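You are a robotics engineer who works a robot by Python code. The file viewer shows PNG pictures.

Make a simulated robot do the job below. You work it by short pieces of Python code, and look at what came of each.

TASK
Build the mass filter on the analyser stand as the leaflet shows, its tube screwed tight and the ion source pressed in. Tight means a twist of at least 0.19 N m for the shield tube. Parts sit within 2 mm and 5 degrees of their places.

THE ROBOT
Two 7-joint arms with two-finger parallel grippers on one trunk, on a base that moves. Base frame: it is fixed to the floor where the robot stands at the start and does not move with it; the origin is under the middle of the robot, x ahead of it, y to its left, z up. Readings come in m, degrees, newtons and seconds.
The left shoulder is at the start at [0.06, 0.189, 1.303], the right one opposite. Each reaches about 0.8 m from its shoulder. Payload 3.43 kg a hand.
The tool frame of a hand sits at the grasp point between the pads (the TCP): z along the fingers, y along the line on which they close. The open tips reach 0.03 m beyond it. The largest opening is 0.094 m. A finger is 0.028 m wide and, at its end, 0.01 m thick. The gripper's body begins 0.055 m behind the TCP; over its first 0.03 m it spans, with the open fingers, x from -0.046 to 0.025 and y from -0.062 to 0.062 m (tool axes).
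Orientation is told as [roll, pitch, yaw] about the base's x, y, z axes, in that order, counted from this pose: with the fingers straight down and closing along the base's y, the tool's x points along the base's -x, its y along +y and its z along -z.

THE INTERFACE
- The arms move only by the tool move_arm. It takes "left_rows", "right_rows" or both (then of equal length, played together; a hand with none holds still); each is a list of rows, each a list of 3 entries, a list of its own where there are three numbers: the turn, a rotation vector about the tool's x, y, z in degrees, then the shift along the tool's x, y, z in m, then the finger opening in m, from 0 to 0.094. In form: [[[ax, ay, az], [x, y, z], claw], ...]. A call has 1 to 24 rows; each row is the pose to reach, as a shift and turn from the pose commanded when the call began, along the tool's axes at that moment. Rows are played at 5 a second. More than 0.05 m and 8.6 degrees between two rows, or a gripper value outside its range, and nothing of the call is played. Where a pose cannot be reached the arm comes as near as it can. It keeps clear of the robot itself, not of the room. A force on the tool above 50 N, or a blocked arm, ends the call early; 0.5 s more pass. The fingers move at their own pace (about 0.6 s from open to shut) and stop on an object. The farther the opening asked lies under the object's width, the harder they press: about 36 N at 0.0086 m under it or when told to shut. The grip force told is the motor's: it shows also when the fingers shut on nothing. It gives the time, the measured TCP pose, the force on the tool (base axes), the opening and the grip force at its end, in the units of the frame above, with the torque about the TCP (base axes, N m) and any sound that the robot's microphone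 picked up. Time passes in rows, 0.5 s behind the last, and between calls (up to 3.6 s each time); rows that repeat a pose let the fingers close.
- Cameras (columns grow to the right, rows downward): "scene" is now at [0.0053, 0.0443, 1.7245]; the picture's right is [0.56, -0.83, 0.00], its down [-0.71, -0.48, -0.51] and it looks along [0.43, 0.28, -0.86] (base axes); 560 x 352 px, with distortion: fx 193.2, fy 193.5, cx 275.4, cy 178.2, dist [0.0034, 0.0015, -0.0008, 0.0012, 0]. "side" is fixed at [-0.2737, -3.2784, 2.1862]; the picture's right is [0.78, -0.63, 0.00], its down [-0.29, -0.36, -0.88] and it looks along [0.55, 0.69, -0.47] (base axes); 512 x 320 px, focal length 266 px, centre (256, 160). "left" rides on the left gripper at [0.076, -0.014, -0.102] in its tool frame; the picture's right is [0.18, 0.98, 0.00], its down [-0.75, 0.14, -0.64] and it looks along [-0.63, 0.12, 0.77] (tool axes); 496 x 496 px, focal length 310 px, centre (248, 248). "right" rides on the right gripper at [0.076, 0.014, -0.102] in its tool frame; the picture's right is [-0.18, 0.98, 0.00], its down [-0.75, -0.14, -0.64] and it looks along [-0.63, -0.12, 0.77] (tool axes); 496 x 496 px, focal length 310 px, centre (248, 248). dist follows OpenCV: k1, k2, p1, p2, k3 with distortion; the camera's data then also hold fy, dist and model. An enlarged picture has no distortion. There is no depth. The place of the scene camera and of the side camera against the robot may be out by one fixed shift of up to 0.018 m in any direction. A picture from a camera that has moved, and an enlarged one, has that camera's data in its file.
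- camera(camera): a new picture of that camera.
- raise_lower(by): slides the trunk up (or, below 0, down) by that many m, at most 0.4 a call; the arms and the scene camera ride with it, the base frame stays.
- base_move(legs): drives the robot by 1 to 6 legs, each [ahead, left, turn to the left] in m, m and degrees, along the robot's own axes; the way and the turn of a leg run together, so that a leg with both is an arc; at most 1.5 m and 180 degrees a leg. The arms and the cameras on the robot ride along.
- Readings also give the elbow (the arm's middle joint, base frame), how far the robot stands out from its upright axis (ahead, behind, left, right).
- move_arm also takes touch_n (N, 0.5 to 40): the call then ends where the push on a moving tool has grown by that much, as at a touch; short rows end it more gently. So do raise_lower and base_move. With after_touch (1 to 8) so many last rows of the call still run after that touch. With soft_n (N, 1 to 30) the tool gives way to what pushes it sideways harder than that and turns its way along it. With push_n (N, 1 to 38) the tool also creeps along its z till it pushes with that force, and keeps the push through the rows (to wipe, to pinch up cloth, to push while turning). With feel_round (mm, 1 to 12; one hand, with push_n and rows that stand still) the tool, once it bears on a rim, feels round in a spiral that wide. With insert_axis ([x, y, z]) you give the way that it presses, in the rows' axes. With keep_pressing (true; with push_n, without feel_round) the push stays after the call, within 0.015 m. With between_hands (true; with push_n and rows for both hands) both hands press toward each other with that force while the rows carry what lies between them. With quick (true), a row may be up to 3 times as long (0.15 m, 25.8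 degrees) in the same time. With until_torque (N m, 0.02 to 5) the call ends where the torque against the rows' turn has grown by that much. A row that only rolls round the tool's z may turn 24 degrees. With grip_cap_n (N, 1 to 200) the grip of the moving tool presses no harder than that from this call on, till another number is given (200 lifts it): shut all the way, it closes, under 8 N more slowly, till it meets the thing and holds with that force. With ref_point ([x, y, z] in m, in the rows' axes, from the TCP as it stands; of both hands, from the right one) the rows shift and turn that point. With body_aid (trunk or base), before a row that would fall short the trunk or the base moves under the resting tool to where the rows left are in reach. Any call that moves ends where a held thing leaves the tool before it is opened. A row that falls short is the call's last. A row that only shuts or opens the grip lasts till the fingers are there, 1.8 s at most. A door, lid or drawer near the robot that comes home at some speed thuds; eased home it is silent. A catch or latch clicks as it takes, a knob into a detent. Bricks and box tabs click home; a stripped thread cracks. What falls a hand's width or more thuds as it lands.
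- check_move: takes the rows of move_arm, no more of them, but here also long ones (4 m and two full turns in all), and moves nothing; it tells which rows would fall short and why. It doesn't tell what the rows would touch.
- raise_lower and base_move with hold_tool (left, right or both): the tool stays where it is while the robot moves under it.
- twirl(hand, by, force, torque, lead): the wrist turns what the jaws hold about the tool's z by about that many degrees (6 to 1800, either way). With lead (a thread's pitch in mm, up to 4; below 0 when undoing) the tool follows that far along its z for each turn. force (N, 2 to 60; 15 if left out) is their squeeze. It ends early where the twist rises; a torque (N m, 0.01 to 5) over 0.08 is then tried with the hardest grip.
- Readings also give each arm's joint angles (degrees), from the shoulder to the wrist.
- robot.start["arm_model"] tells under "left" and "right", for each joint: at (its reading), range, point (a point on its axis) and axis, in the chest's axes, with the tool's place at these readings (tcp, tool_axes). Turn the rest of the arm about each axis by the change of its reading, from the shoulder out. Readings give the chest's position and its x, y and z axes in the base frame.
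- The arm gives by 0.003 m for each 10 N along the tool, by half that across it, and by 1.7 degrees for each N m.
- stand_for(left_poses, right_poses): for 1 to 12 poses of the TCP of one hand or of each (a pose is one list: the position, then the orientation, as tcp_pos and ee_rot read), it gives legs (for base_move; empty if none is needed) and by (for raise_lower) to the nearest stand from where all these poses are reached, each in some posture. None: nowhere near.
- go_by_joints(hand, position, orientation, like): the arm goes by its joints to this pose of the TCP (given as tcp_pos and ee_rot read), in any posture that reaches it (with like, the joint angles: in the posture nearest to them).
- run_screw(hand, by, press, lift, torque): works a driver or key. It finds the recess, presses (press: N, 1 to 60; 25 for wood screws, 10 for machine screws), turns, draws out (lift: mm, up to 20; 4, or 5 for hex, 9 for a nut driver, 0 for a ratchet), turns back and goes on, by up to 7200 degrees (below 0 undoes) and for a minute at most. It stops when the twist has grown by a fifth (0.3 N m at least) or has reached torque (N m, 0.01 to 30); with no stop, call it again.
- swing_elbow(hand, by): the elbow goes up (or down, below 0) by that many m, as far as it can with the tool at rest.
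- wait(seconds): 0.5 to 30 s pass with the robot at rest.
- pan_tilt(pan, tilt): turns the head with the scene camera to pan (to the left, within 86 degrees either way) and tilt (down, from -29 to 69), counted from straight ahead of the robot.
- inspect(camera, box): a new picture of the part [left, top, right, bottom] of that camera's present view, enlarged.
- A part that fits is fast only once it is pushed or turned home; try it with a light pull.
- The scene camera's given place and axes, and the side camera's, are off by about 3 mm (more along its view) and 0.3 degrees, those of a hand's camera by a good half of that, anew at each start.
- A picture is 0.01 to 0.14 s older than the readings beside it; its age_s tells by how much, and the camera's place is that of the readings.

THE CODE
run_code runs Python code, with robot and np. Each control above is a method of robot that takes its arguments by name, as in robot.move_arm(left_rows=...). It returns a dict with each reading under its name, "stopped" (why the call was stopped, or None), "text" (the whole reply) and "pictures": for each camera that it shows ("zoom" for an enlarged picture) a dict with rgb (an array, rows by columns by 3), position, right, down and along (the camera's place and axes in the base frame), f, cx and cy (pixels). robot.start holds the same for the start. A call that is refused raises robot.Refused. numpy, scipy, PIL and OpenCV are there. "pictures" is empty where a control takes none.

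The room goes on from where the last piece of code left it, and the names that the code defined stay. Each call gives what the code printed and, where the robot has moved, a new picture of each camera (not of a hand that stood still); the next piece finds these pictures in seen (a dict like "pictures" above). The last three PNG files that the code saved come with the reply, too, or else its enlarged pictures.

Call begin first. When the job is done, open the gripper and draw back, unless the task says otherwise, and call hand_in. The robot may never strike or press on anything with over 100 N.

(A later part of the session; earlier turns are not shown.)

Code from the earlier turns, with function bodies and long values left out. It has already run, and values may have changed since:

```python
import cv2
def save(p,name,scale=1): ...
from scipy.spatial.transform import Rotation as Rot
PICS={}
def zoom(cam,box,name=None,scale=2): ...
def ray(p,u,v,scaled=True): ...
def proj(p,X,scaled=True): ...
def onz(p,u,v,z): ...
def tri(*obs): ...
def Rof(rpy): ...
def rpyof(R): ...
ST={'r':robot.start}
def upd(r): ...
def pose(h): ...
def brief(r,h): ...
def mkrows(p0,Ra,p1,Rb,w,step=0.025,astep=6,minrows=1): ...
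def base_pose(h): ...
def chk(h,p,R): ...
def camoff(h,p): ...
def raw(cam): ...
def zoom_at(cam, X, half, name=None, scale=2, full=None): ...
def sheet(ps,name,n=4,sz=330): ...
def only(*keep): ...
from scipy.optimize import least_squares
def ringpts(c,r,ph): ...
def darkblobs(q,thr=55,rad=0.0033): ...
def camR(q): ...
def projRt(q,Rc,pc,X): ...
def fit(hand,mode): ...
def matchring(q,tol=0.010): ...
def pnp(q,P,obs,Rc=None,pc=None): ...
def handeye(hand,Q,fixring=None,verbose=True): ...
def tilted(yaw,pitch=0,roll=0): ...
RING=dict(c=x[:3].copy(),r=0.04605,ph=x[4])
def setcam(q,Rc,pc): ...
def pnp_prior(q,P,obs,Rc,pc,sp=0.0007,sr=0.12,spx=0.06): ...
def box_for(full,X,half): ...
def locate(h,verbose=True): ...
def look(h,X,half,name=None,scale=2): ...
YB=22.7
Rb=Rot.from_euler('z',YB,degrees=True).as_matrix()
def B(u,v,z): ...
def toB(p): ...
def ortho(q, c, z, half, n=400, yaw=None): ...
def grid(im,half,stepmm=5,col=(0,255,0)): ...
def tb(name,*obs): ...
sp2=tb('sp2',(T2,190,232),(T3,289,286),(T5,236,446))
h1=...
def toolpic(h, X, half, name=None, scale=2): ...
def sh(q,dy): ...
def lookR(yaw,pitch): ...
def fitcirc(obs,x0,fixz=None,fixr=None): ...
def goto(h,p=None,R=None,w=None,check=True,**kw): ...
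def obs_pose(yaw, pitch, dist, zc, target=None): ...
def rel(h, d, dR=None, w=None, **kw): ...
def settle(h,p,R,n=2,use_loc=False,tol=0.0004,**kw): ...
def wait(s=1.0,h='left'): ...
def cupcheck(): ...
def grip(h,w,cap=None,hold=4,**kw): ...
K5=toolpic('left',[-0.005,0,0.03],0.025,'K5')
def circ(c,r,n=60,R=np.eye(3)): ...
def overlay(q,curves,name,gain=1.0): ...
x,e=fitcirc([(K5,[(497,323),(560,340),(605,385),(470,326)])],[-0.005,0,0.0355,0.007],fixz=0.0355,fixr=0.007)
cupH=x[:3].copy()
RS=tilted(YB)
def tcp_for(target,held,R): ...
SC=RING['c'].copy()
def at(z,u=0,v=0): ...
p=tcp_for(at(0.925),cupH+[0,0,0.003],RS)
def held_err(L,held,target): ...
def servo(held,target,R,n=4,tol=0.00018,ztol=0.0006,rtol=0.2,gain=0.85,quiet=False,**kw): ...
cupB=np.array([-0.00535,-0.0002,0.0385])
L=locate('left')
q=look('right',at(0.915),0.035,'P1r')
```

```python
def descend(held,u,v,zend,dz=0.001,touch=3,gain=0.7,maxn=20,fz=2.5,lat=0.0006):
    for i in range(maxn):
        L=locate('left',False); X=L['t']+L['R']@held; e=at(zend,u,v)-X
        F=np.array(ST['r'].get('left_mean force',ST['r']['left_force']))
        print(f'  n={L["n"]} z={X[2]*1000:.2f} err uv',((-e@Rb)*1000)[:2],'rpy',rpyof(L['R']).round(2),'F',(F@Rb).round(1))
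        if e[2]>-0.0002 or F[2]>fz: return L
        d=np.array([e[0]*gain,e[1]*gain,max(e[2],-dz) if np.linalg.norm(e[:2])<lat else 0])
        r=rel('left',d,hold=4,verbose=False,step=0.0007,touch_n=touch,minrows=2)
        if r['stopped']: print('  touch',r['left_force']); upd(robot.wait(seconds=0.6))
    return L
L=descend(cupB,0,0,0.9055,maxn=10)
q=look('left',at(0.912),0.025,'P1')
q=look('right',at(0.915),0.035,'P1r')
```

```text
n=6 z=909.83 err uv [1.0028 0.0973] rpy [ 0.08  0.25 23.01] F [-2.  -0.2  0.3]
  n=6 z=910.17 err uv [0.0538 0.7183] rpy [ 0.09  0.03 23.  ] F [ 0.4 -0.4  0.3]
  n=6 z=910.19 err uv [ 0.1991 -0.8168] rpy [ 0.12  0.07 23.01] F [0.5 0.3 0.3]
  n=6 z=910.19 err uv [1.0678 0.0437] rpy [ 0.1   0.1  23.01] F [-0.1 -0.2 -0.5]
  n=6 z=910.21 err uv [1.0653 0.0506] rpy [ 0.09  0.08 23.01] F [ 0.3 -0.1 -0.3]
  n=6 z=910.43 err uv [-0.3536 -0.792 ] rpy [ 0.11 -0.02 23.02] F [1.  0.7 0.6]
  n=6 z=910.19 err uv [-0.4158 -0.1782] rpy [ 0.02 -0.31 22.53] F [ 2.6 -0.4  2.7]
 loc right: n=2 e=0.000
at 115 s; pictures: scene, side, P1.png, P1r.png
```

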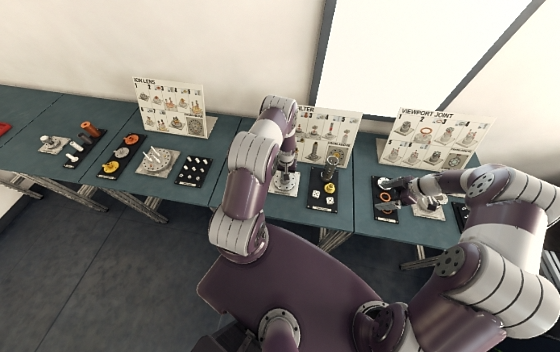

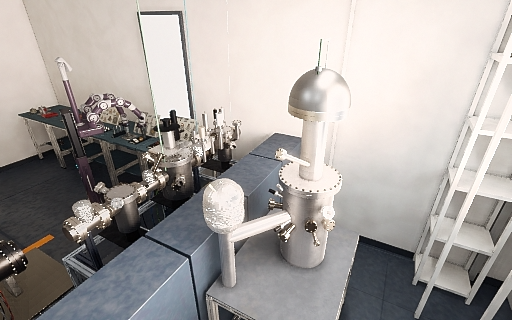

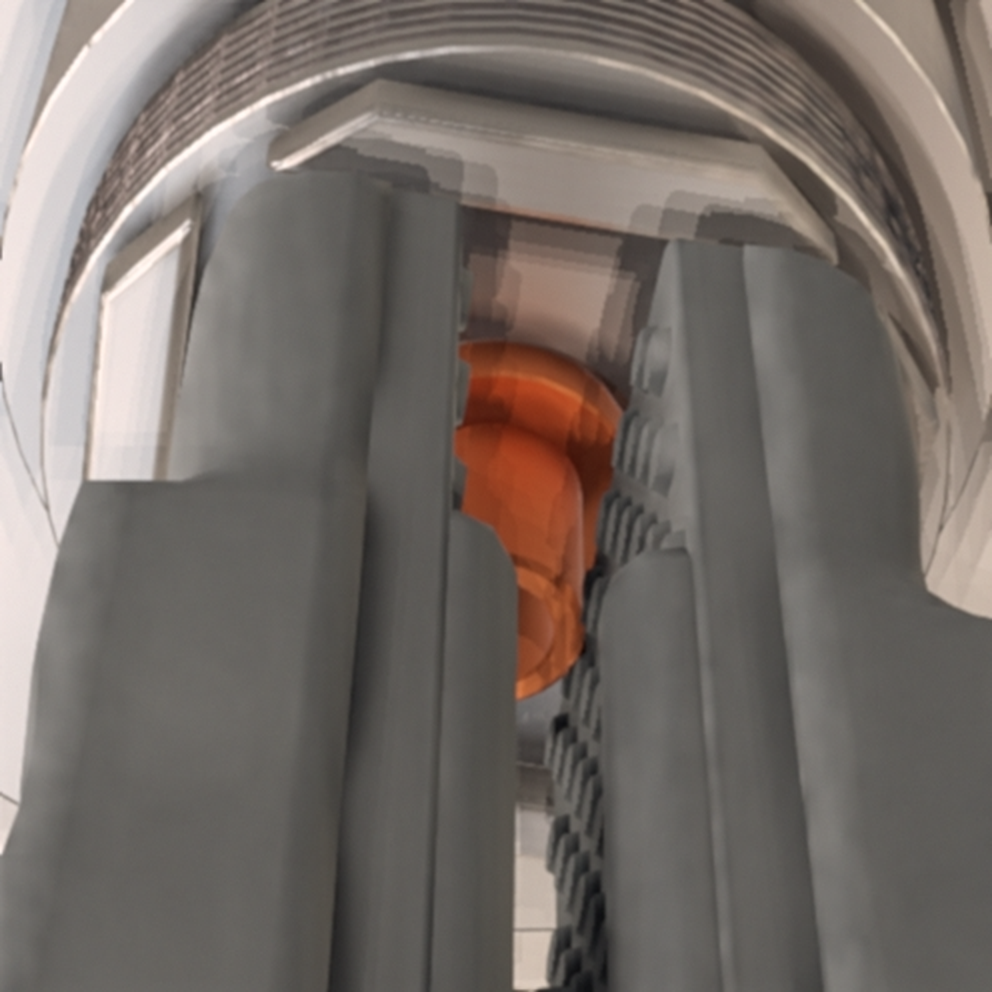

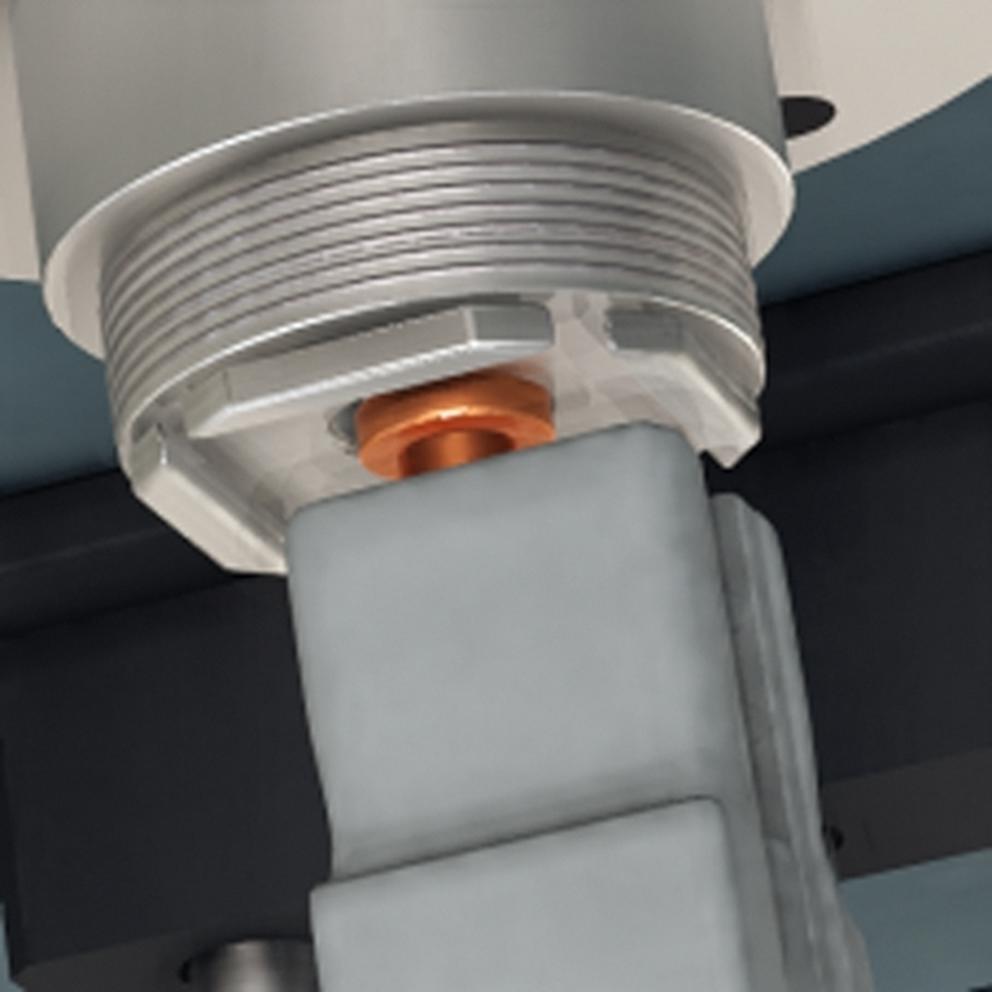

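```python
def st(held,z0=0.9095,w=True):
    if w: upd(robot.wait(seconds=0.6))
    L=locate('left',False); X=L['t']+L['R']@held
    F=np.array(ST['r'].get('left_mean force',ST['r']['left_force']))
    print(f'  n={L["n"]} held uvz',(toB(X)*1000).round(2),'rpy',rpyof(L['R']).round(2),'F',(F@Rb).round(1),'T',(np.array(ST['r']['left_torque'])@Rb).round(2),'w',ST['r']['left_width']); return X,F
def relB(d,**kw): return rel('left',Rb@np.array(d,float)/1000,**kw)
for i in range(4):
    r=relB([0.3 if i==0 else 0,0,-1.0],step=0.0005,touch_n=5,hold=2,verbose=False); X,F=st(cupB)
    if F[2]>4: break
q=look('left',at(0.912),0.025,'P1')
q=look('right',at(0.915),0.035,'P1r')
```

```text
n=6 held uvz [ -0.43  -0.1  910.19] rpy [ 0.02 -0.32 22.52] F [ 2.5 -0.6  3. ] T [ 0.01 -0.1   0.  ] w 0.0074
  n=6 held uvz [ -0.22   0.   909.94] rpy [ 0.01 -0.34 22.53] F [ 2.5 -0.5  4.9] T [-0.03 -0.12  0.03] w 0.0074
 loc right: n=3 e=0.003
at 118 s; pictures: scene, side, P1.png, P1r.png
```

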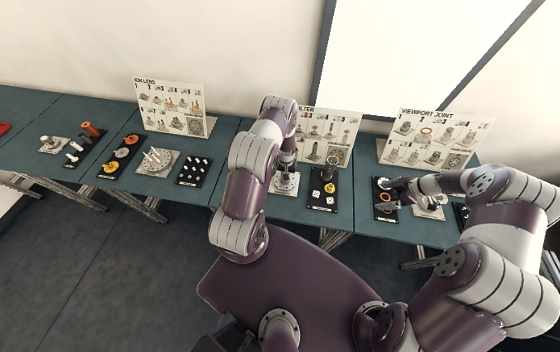

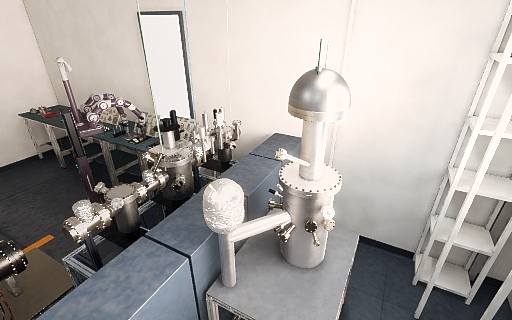

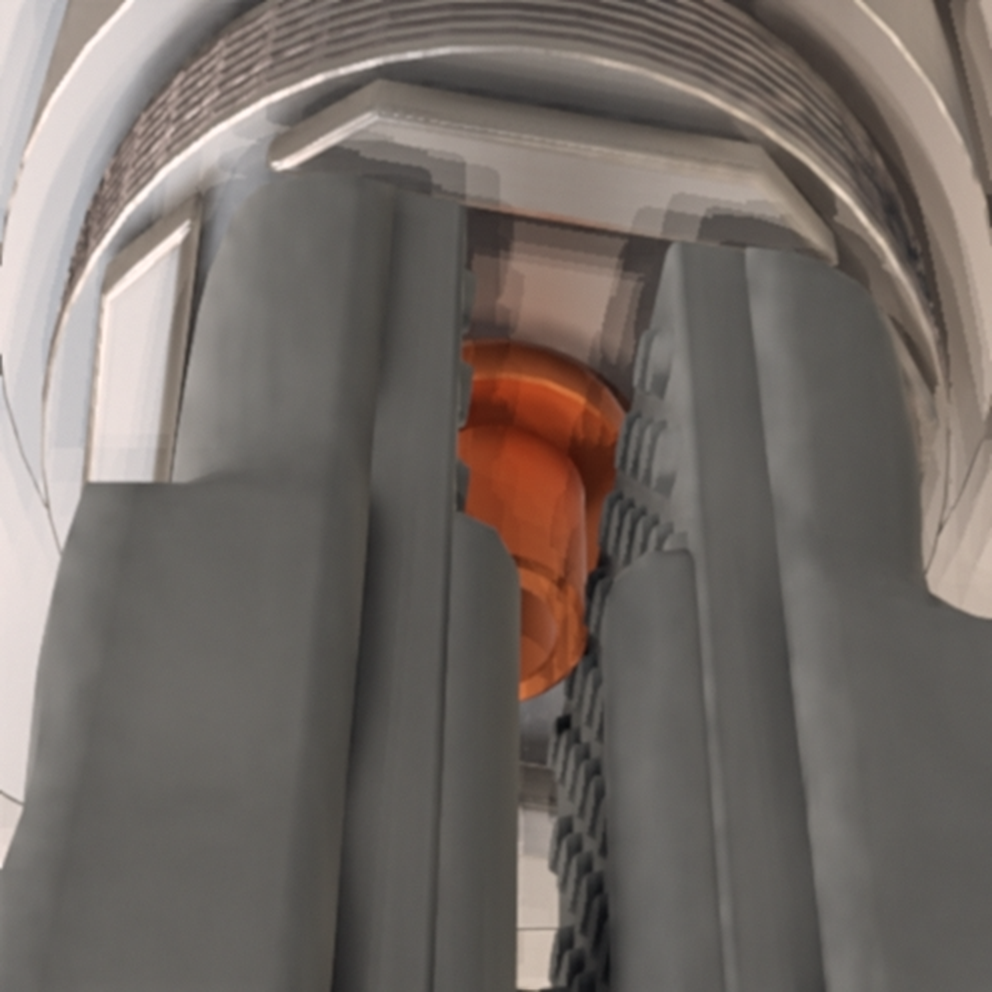

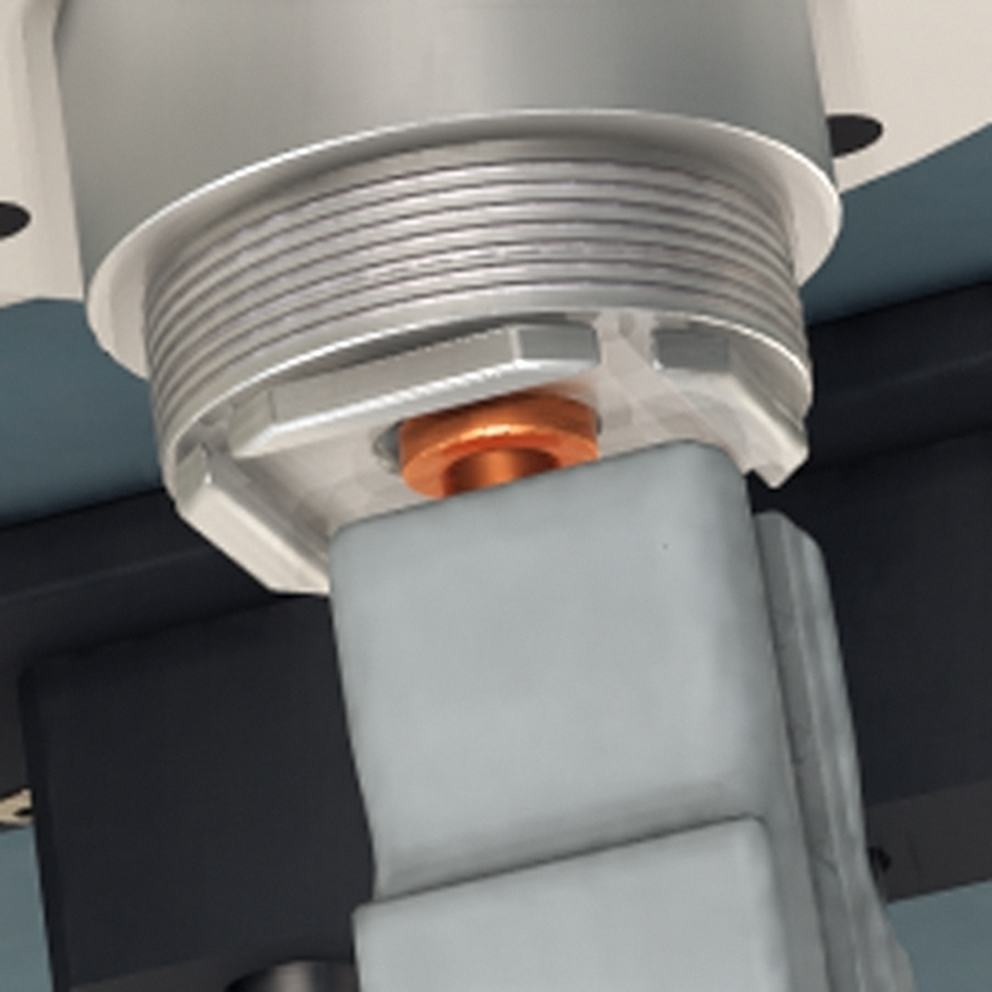

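```python
r=relB([0.7,0,0],step=0.0003,touch_n=5,hold=2,verbose=False); X,F=st(cupB)
for i in range(4):
    if F[2]>4: break
    r=relB([0,0,-0.8],step=0.0005,touch_n=5,hold=2,verbose=False); X,F=st(cupB)
q=look('left',at(0.912),0.025,'P1')
q=look('right',at(0.915),0.035,'P1r')
```

```text
n=6 held uvz [  0.14   0.42 907.92] rpy [-0.01 -0.13 22.52] F [ 0.9 -1.5 -0. ] T [-0.07 -0.03  0.  ] w 0.0074
  n=6 held uvz [  0.21   0.47 907.95] rpy [-0.01 -0.09 22.52] F [ 1.  -1.8 -0.2] T [-0.09 -0.05  0.01] w 0.0074
  n=6 held uvz [  0.14   0.39 907.08] rpy [ 0.02 -0.14 22.51] F [ 0.1 -1.1  2.5] T [-0.05 -0.05  0.04] w 0.0074
  n=6 held uvz [  0.02   0.16 906.87] rpy [ 0.12 -0.12 22.53] F [-0.3  0.6  5. ] T [ 0.03 -0.03  0.03] w 0.0074
 loc right: n=2 e=0.000
at 125 s; pictures: scene, left, side, P1.png, P1r.png
```

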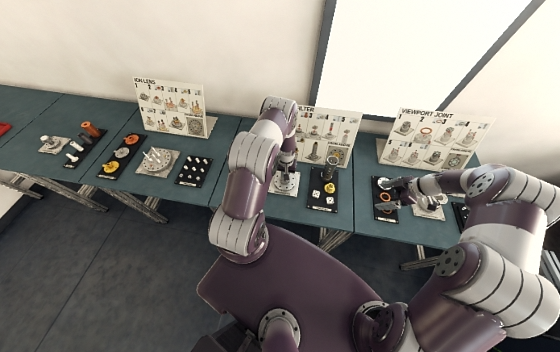

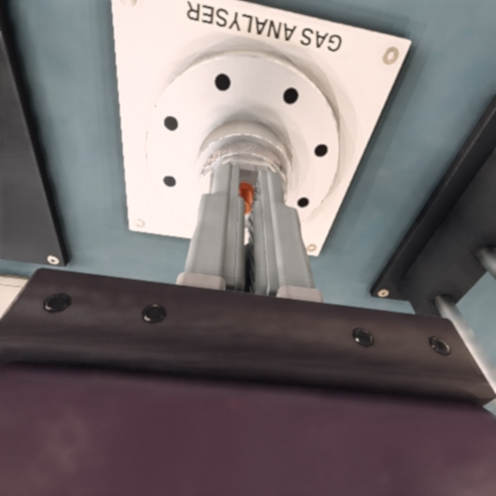

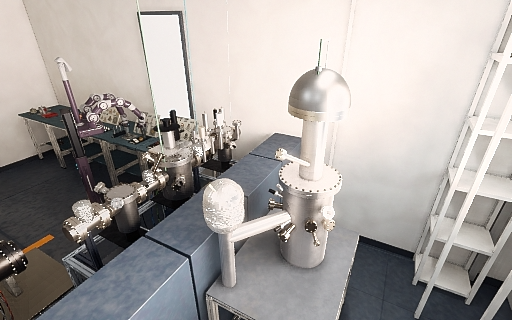

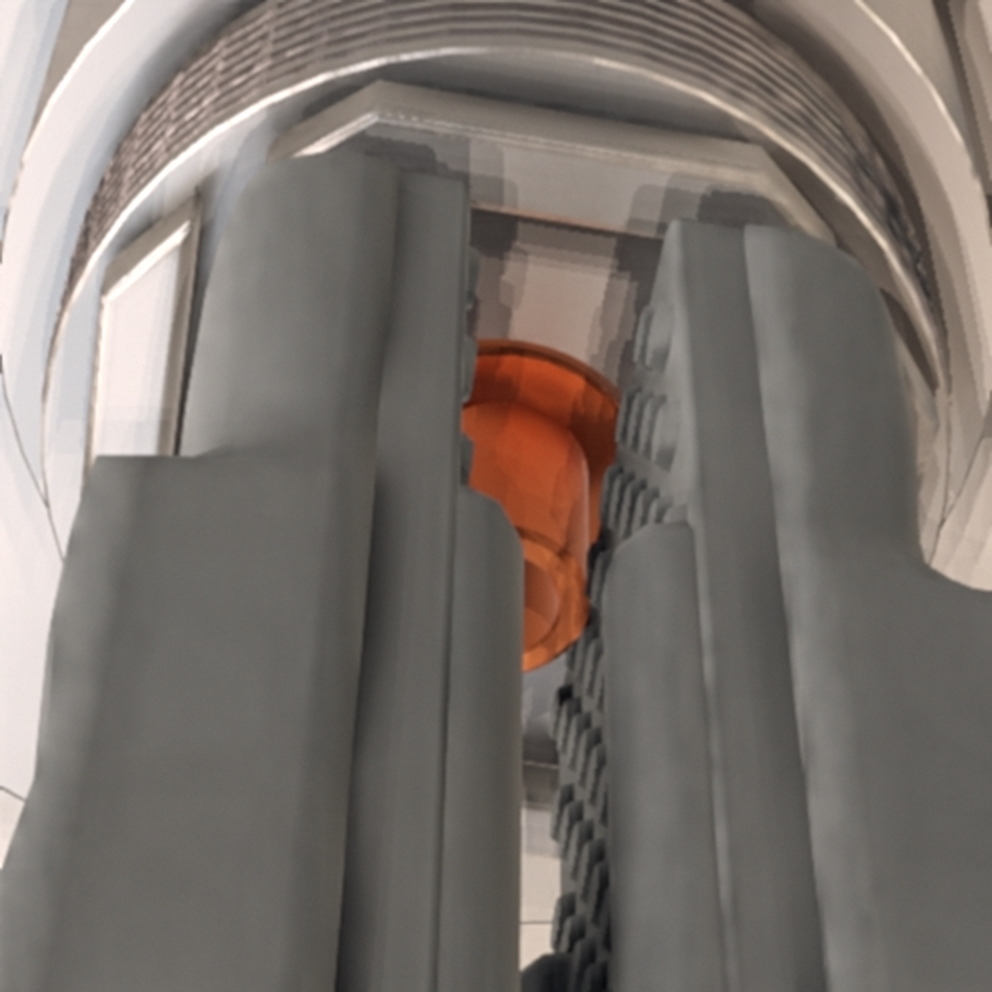

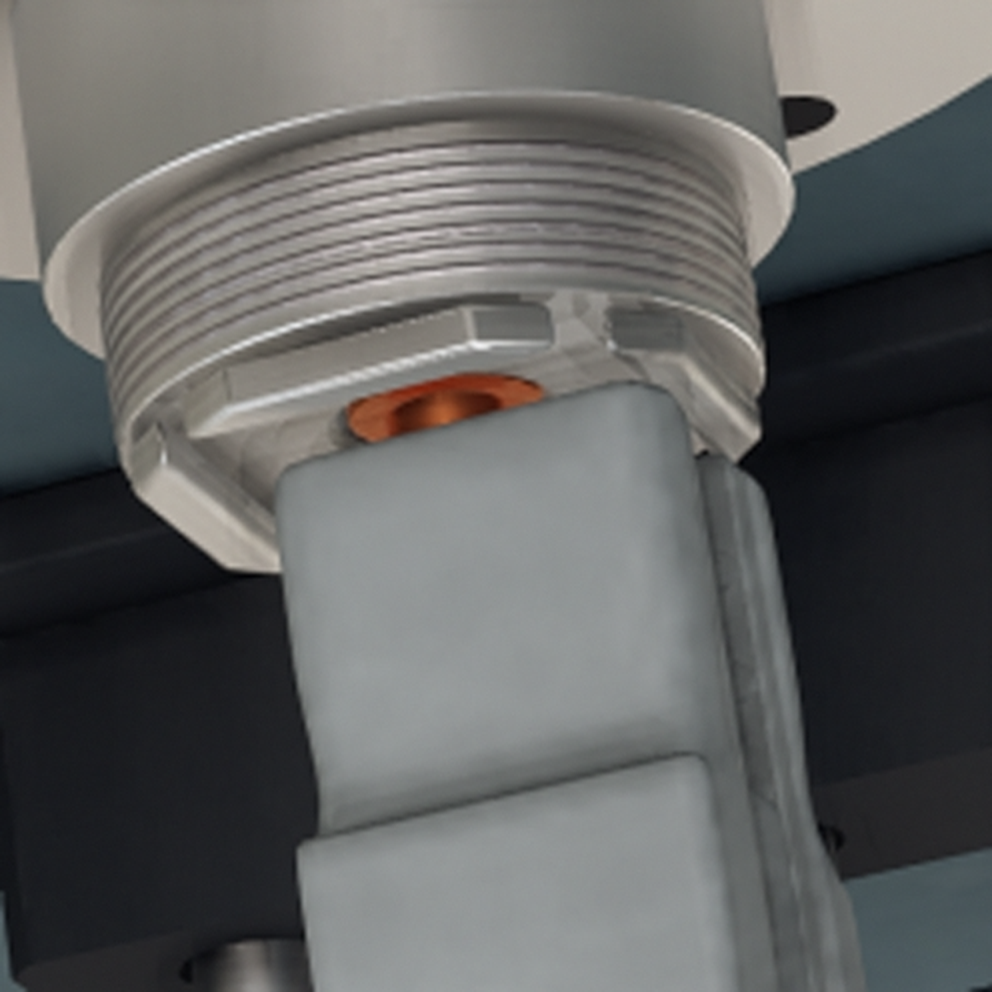

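```python
r=relB([0,0,1.0],step=0.0005,hold=1,verbose=False); X,F=st(cupB)
r=grip('left',0.018,hold=4)
r=relB([0,0,30],step=0.005,hold=1)
r=grip('left',0.05,hold=3)
q=look('left',at(0.912),0.03,'P1')
q=look('right',at(0.915),0.035,'P1r')
print(np.array([toB(h) for h in h1]))
```

```text
n=6 held uvz [  0.24   0.46 906.93] rpy [ 0.02 -0.01 22.52] F [-0.2 -1.2  3.2] T [-0.04 -0.03  0.02] w 0.0074
t=127.5 left p=[0.4482, 0.2904, 0.9433] rot=[0.1, -0.1, 22.5] F=[-0.2, 0.5, -1.0] T=[0.03, -0.02, -0.02] w=0.018 g=0.0 stop=None
t=129.3 left p=[0.4468, 0.2889, 0.9751] rot=[0.1, -0.1, 22.5] F=[0.0, -1.0, -0.2] T=[0.0, 0.0, 0.0] w=0.018 g=0.0 stop=None
t=130.3 left p=[0.447, 0.2886, 0.9752] rot=[0.1, -0.1, 22.5] F=[-0.2, -0.6, -0.2] T=[0.04, 0.0, 0.04] w=0.0499 g=0.1 stop=None
 loc left: n=5 e=0.045 tcp=[447.02   288.0446 975.0614] rpy=[ 0.0333  0.0393 22.4889] (read [447.  288.6 975.2])
 loc right: n=3 e=0.002
[[-0.0549 -0.176   0.8698]
 [-0.0526 -0.1599  0.8706]
 [-0.0363 -0.163   0.8694]
 [-0.039  -0.1786  0.8697]]
at 130 s; pictures: scene, left, side, P1.png, P1r.png
```

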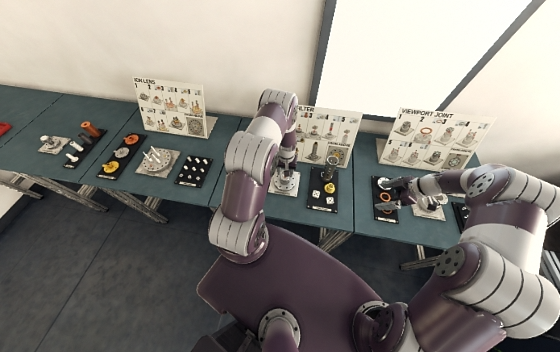

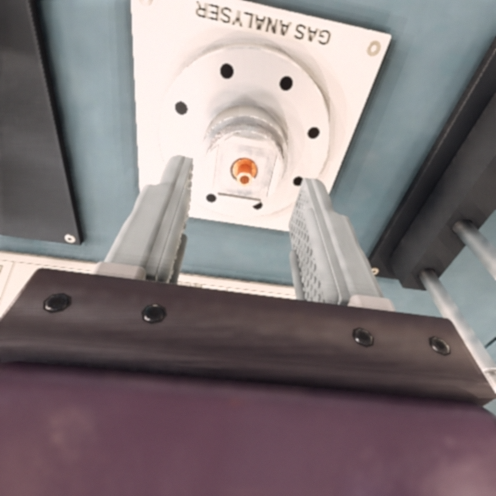

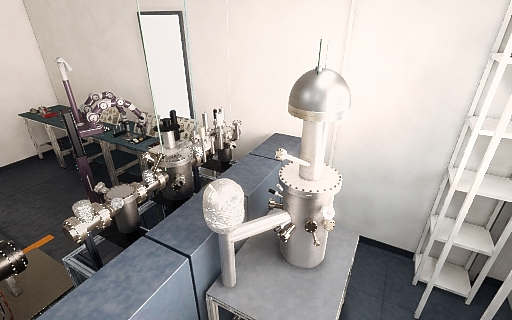

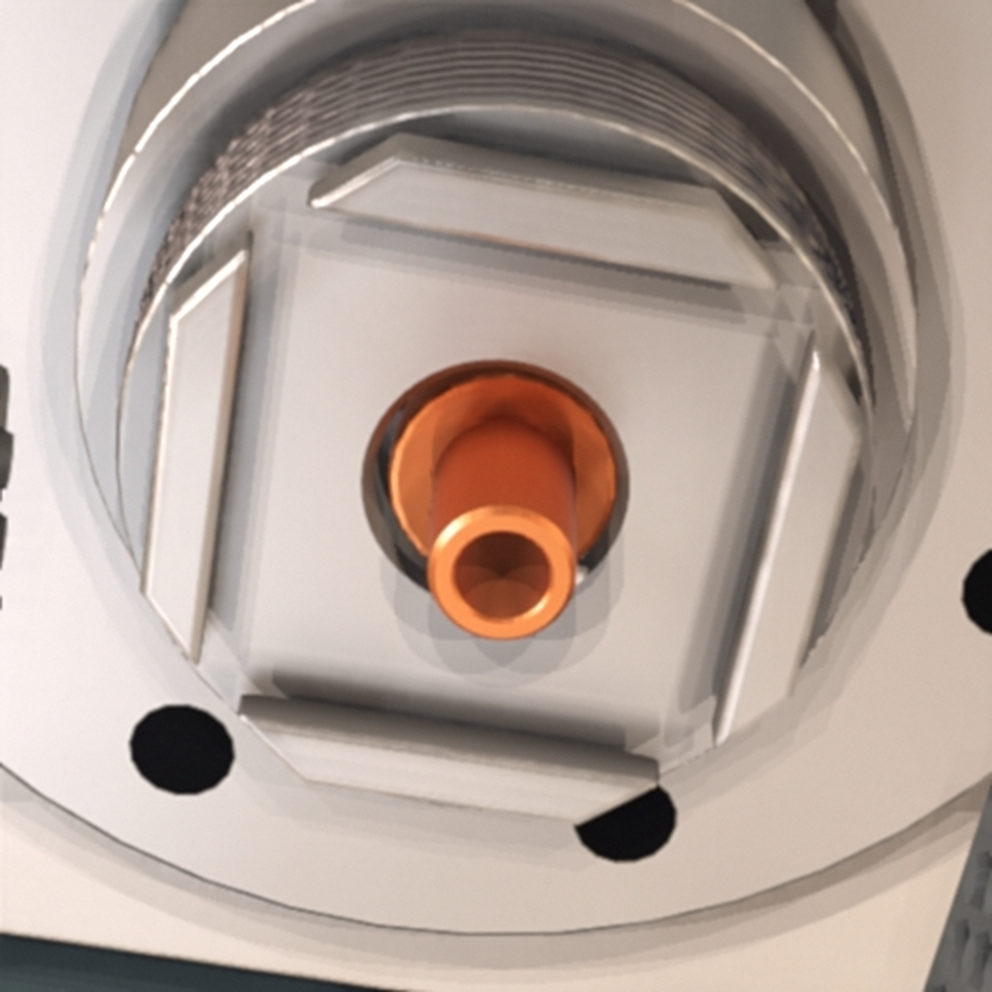

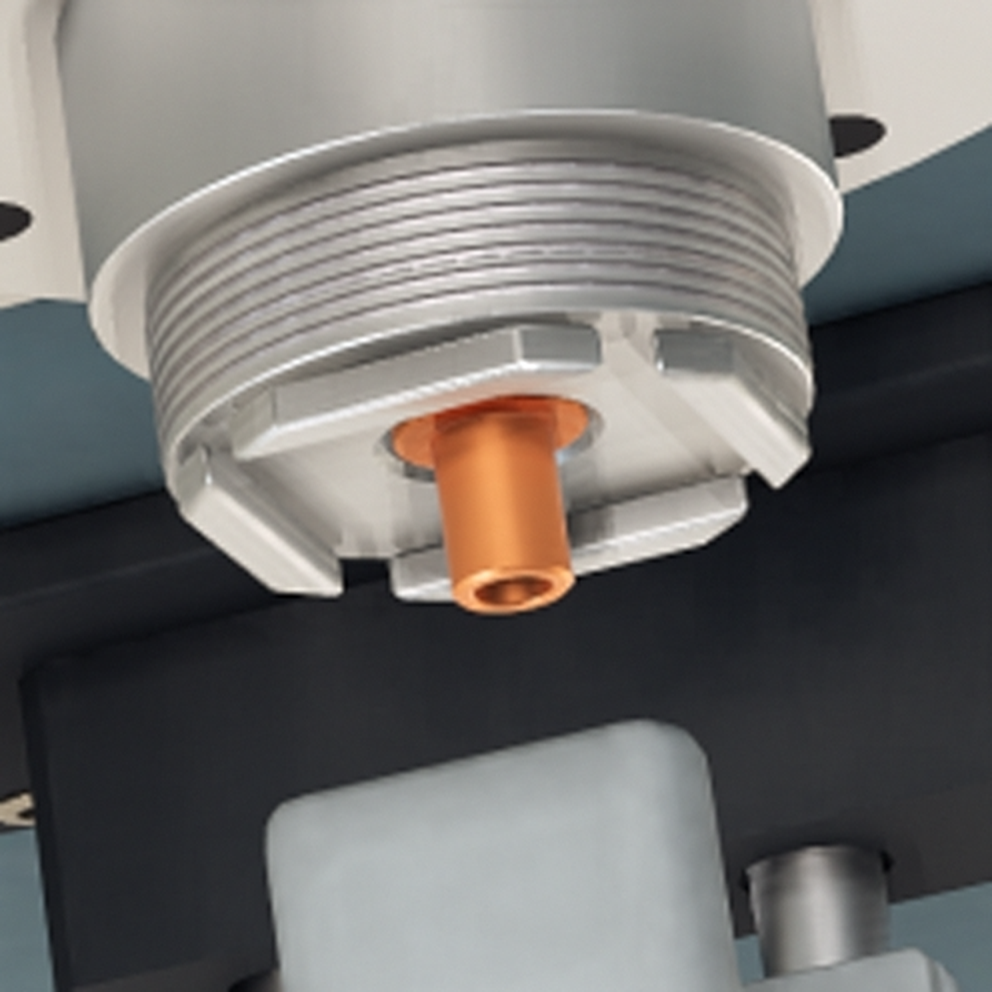

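```python
cupPic=PICS['P1']
r=relB([0,0,25])
SP1=np.array([0.4755,0.1166,0.8695])
r=goto('left',[SP1[0],SP1[1],1.0],tilted(13.5),w=0.046)
r=goto('left',[SP1[0],SP1[1],0.945],tilted(13.5),hold=2,touch_n=4)
S1=look('left',SP1,0.032,'S1')
S1r=look('right',SP1-[0,0,0.005],0.032,'S1r')
S2r=look('right',sp2-[0,0,0.005],0.032,'S2r')
```

```text
t=131.0 left p=[0.4477, 0.29, 0.9976] rot=[0.1, -0.1, 22.6] F=[-1.5, 0.3, -0.2] T=[0.01, 0.0, -0.02] w=0.0499 g=0.0 stop=None
t=133.0 left p=[0.4722, 0.117, 1.0019] rot=[0.1, -0.2, 13.4] F=[0.4, 0.1, 0.2] T=[-0.01, 0.01, 0.01] w=0.0457 g=0.1 stop=None
t=135.8 left p=[0.4729, 0.1173, 0.9457] rot=[0.1, -0.2, 13.4] F=[0.9, 0.0, 1.0] T=[0.0, 0.01, -0.03] w=0.0457 g=0.0 stop=None
 loc left: n=3 e=0.025 tcp=[472.8593 116.8146 944.8448] rpy=[ 0.0773 -0.2406 13.326 ] (read [472.9 117.3 945.7])
 loc right: n=1 e=0.000
at 136 s; pictures: scene, left, side, S1.png, S1r.png, S2r.png
```

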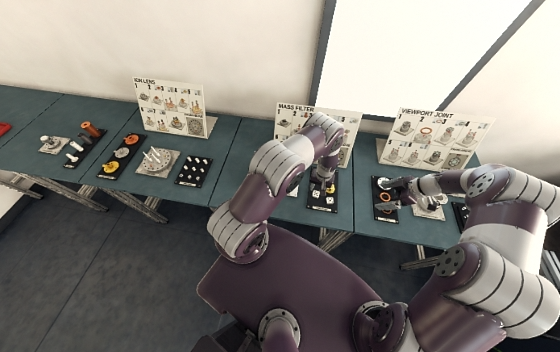

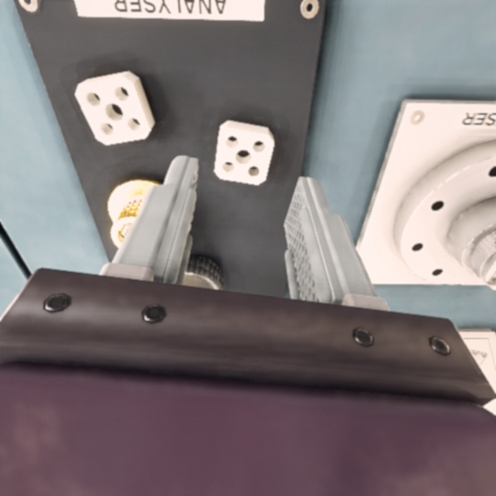

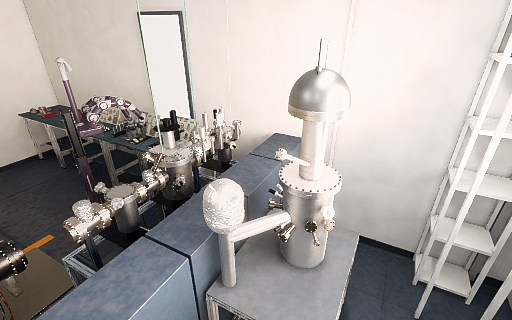

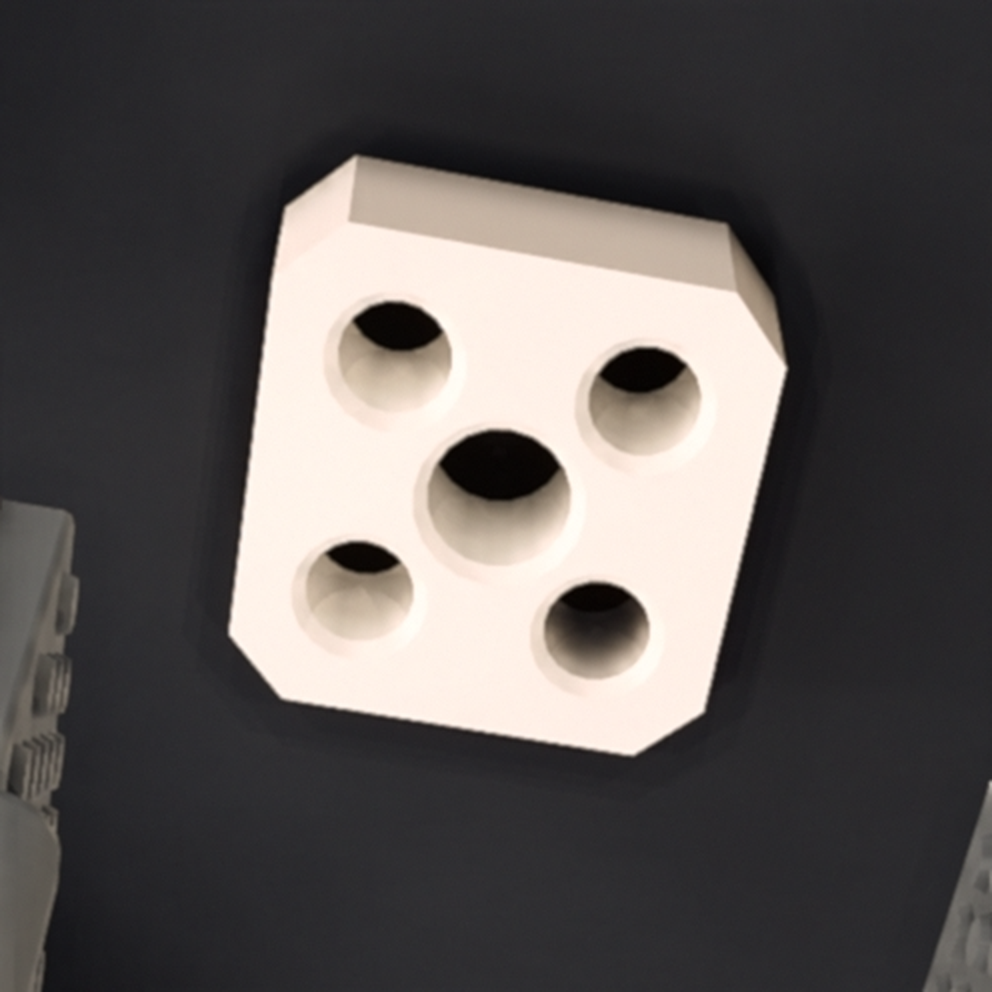

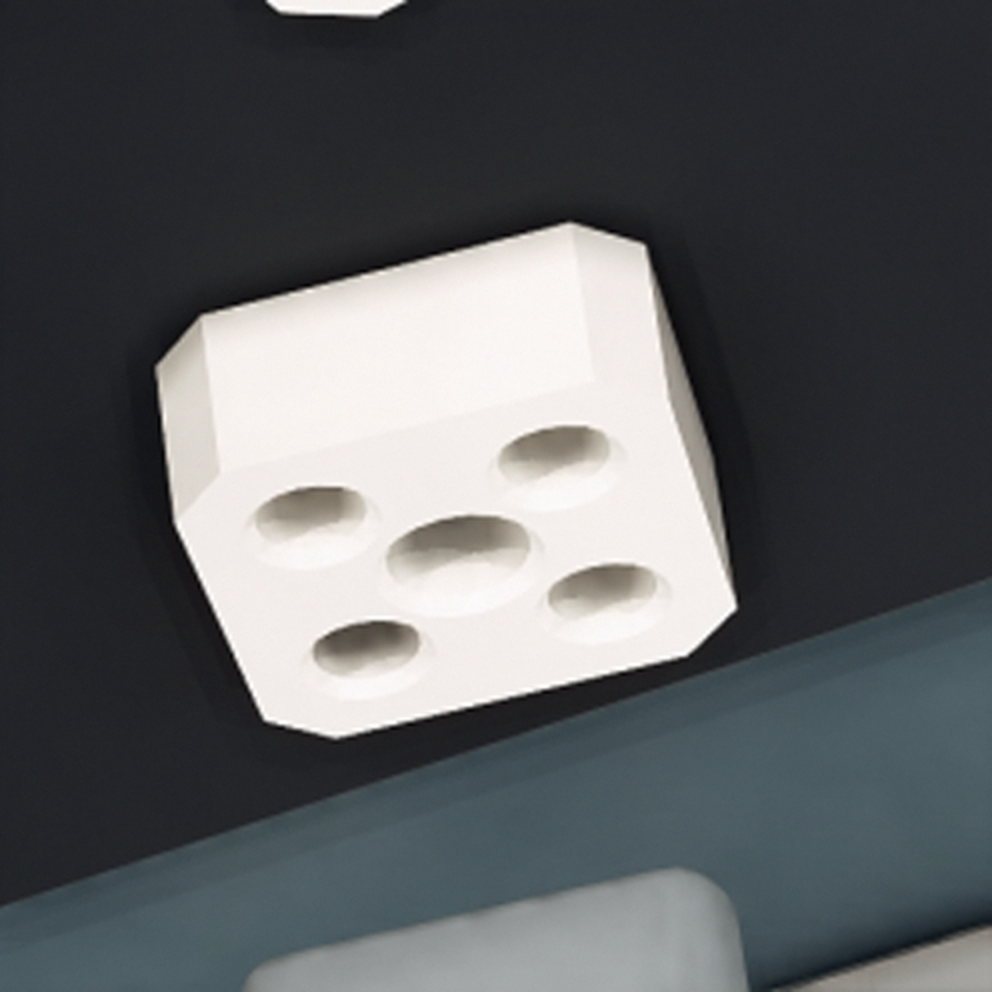

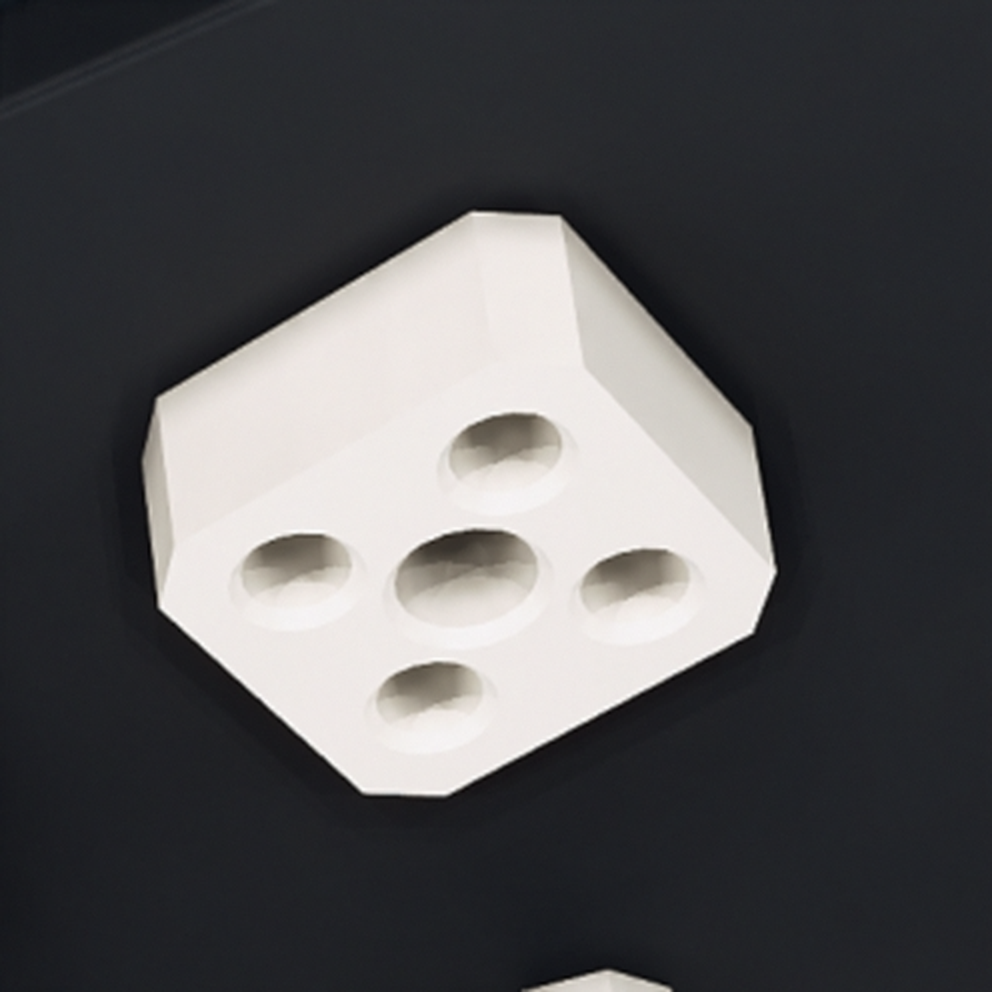

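```python
def spcorner(k,a,c,dz):
    b=a-c; T=[(-a,-b),(-a,b),(-b,a),(b,a),(a,b),(a,-b),(b,-a),(-b,-a)]
    return np.array([*T[k],dz])
obsS1=[(0,0,349,222),(1,0,736,291),(2,0,787,368),(3,0,706,713),(4,0,635,756),(5,0,281,698),(6,0,229,635),(0,1,356,154),(1,1,727,223),(7,1,285,208)]
obsS1r=[(6,0,219,473),(7,0,594,381),(5,0,175,522),(4,0,265,721),(3,0,336,739),(2,0,689,657),(1,0,737,607),(6,1,201,316),(7,1,571,222),(0,1,645,245),(5,1,156,367)]
def res(x):
    Rz=Rot.from_euler('z',x[3]).as_matrix(); o=[]
    for q,ob,off in ((S1,obsS1,np.zeros(3)),(S1r,obsS1r,x[7:10])):
        for k,lo,u,v in ob: o+=list(proj(q,x[:3]+off+Rz@spcorner(k,x[4],x[5],-x[6]*lo))-[u,v])
    return np.array(o+list(x[7:10]/0.0015*2))
s=least_squares(res,[*SP1,0.23,0.016,0.004,0.012,0,0,0],x_scale=1e-3); print(s.x*1000,np.degrees(s.x[3]),np.sqrt(np.mean(s.fun**2)))
z=s.x[2]
for pts in ([(338,355),(452,360),(396,301),(395,412)],[(428,495),(571,498),(500,429),(499,566)],[(588,400),(700,402),(645,347),(644,455)],[(544,628),(650,631),(598,582),(597,679)]):
    print(fitcirc([(S1,pts)],[*SP1,0.003],fixz=z-0.0008)[0]*1000)
print(fitcirc([(S1,[(324,356),(466,364),(394,428)])],[0.47,0.107,z,0.003],fixz=z)[0]*1000)
for z in (0.9215,0.922,0.9225): print(toB(fitcirc([(cupPic,[(429,570),(577,574),(503,505),(501,640)])],[*SC,0.004],fixz=z)[0][:3])*1000)
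for z in (0.9095,0.910,0.9105): 
    x=fitcirc([(cupPic,[(362,482),(630,486),(497,360),(400,392),(600,402),(400,570),(600,568)])],[*SC,0.008],fixz=z)[0]; print(toB(x[:3])*1000,x[3])
```

```text
[475.3423 116.7697 871.0654 237.5781  16.0487   4.0344  11.9833   2.9581   0.5553  -1.9412] 13.612221188310734 1.1641293076025498
[469.422  107.133  870.2654   3.5276]
[475.2731 116.7398 870.2654   4.6077]
[465.7352 122.5163 870.2654   3.5034]
[481.1266 126.3085 870.2654   3.5013]
[469.2437 107.0948 871.0654   4.4   ]
[  0.1313   0.5031 921.5   ]
[ -0.1243   0.4605 922.    ]
[ -0.38     0.4179 922.5   ]
[  0.6208   0.1379 909.5   ] 0.008284480102755514
[  0.3818   0.0994 910.    ] 0.008259987762320313
[  0.1428   0.0609 910.5   ] 0.008235495419387964
at 136 s; pictures: none, as the robot has not moved
```

```python
SP1=np.array([0.4753,0.11677,0.871]); R1=tilted(13.6)
L=locate('left'); d=np.array([SP1[0],SP1[1],0.915])-L['t']
r=rel('left',d,dR=[0,0.2,0.25],touch_n=4,step=0.006,hold=2)
L=locate('left'); d=np.array([SP1[0],SP1[1],0.895])-L['t']; print(d)
r=rel('left',d,touch_n=4,step=0.004,hold=2)
L=locate('left')
S2=toolpic('left',[0,0,0.026],0.032,'S2')
```

```text
t=137.6 left p=[0.4766, 0.1167, 0.9157] rot=[0.1, -0.2, 13.4] F=[-0.1, 0.5, -0.4] T=[-0.04, 0.02, 0.01] w=0.0457 g=0.1 stop=None
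 loc left: n=0 e=0.000 tcp=[476.6 116.7 915.7] rpy=[ 0.1 -0.2 13.4] (read [476.6 116.7 915.7])
[-0.0013  0.0001 -0.0207]
t=139.4 left p=[0.4743, 0.1159, 0.8951] rot=[0.1, -0.2, 13.4] F=[-1.0, 0.2, 0.3] T=[0.0, -0.01, -0.01] w=0.0457 g=0.0 stop=None
 loc left: n=0 e=0.000 tcp=[474.3 115.9 895.1] rpy=[ 0.1 -0.2 13.4] (read [474.3 115.9 895.1])
at 139 s; pictures: scene, left, side, S2.png
```

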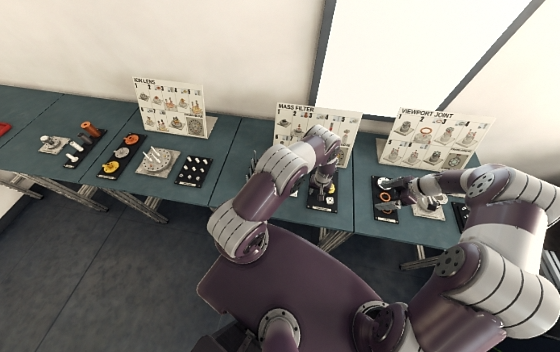

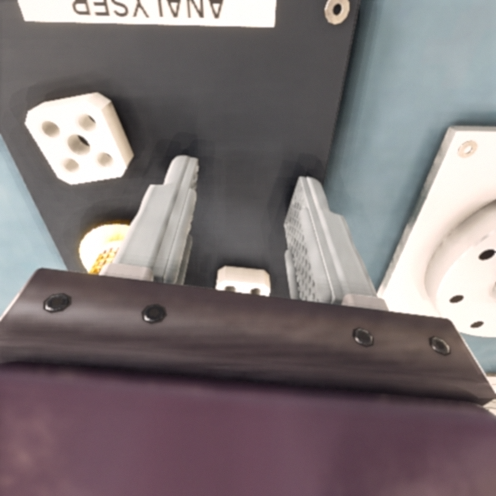

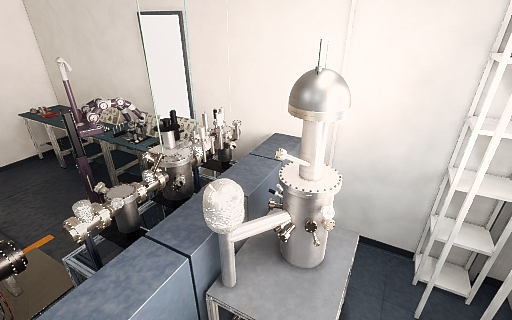

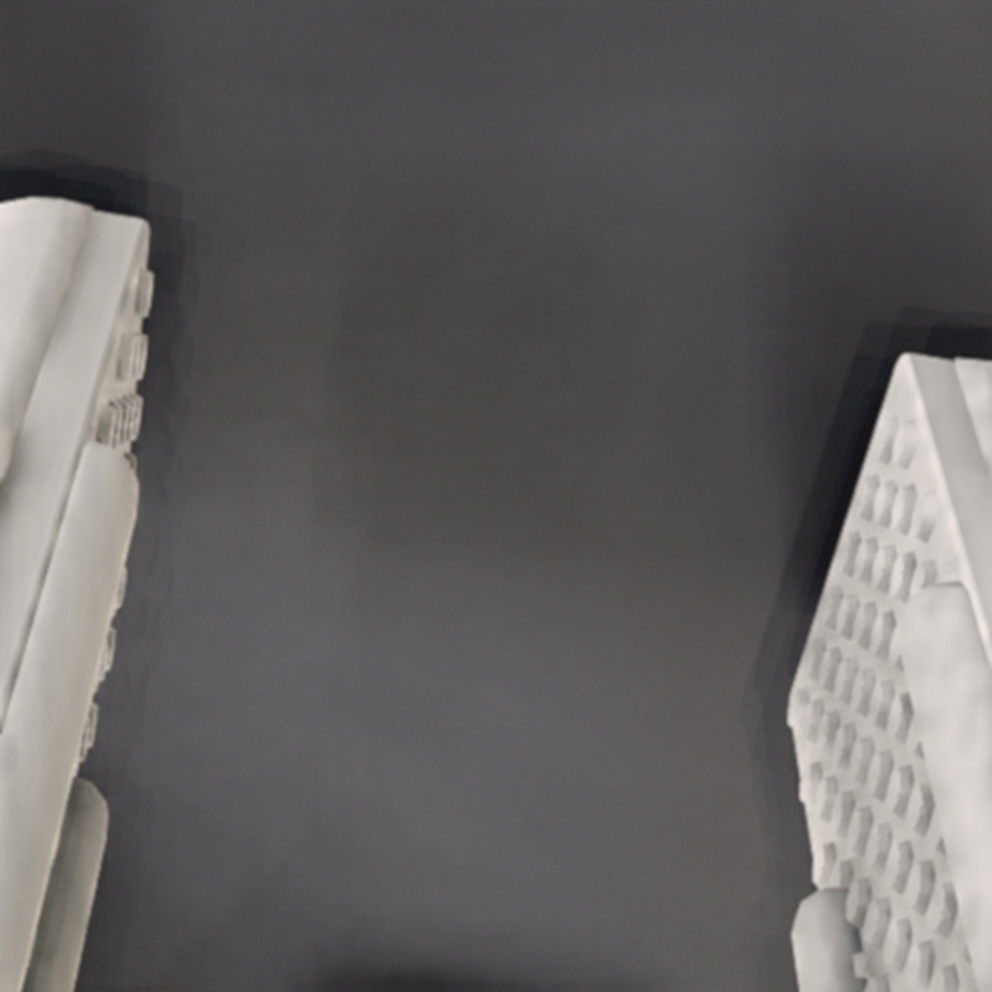

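```python
print(ST['r']['text'])
q=look('right',[0.53,0.11,0.88],0.09,'Xr')
r=rel('left',[0,0,0.075],step=0.01,touch_n=4,hold=2)
print(r['text'][-300:])
q=look('left',[0.53,0.11,0.87],0.08,'X1')
```

```text
clock: 139.4
left_tcp_pos: [0.4743, 0.1159, 0.8951]
left_ee_rot: [0.1, -0.2, 13.4]
left_force: [-1.0, 0.2, 0.3]
left_mean force: [0.33, 0.07, -0.47]
left_torque: [0.0, -0.01, -0.01]
left_width: 0.0457
left_grip_force: 0.0
left_joint angles: [-10.0, 64.4, 30.7, 66.1, -0.6, 18.6, 23.9]
left_elbow: [0.3521, 0.1361, 1.3427]
right_tcp_pos: [0.5175, -0.1311, 1.0648]
right_ee_rot: [0.1, -28.0, 96.7]
right_force: [-0.7, 0.8, 0.0]
right_mean force: [-0.08, -0.34, 0.19]
right_torque: [-0.01, -0.02, 0.03]
right_width: 0.0942
right_grip_force: 0.0
right_joint angles: [4.7, 47.0, 26.9, 69.6, 37.5, 49.1, -129.6]
right_elbow: [0.3359, -0.2109, 1.4456]
left joints allow a turn about the tool's z of: [190.0, -140.0]
trunk travel left (down, up): [-0.898, 0.092]
robot x, y, heading: [0.0022, 0.0004, 0.0]
stands out: [0.584, 0.23, 0.264, 0.287]
chest position: [0.0024, -0.0009, 1.3252]
chest axes: [[1.0, 0.0, -0.0025], [0.0, 1.0, 0.0003], [0.0025, -0.0003, 1.0]]
head pan, tilt: [33.8, 59.1]
 loc right: n=1 e=0.000
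t=143.0 left p=[0.4763, 0.1178, 0.9708] rot=[0.1, -0.2, 13.4] F=[-0.6, 0.0, 0.6] T=[0.04, -0.01, -0.03] w=0.0457 g=0.1 stop=None
 z of: [190.0, -140.0]
trunk travel left (down, up): [-0.898, 0.092]
robot x, y, heading: [0.0022, 0.0004, 0.0]
stands out: [0.584, 0.23, 0.264, 0.287]
chest position: [0.0023, -0.0009, 1.3252]
chest axes: [[1.0, 0.0, -0.0024], [0.0, 1.0, 0.0003], [0.0024, -0.0003, 1.0]]
head pan, tilt: [33.8, 59.1]
 loc left: n=4 e=0.038 tcp=[475.643  116.5562 970.7944] rpy=[ 0.0818 -0.1974 13.3448] (read [476.3 117.8 970.8])
at 143 s; pictures: scene, left, side, Xr.png, X1.png
```

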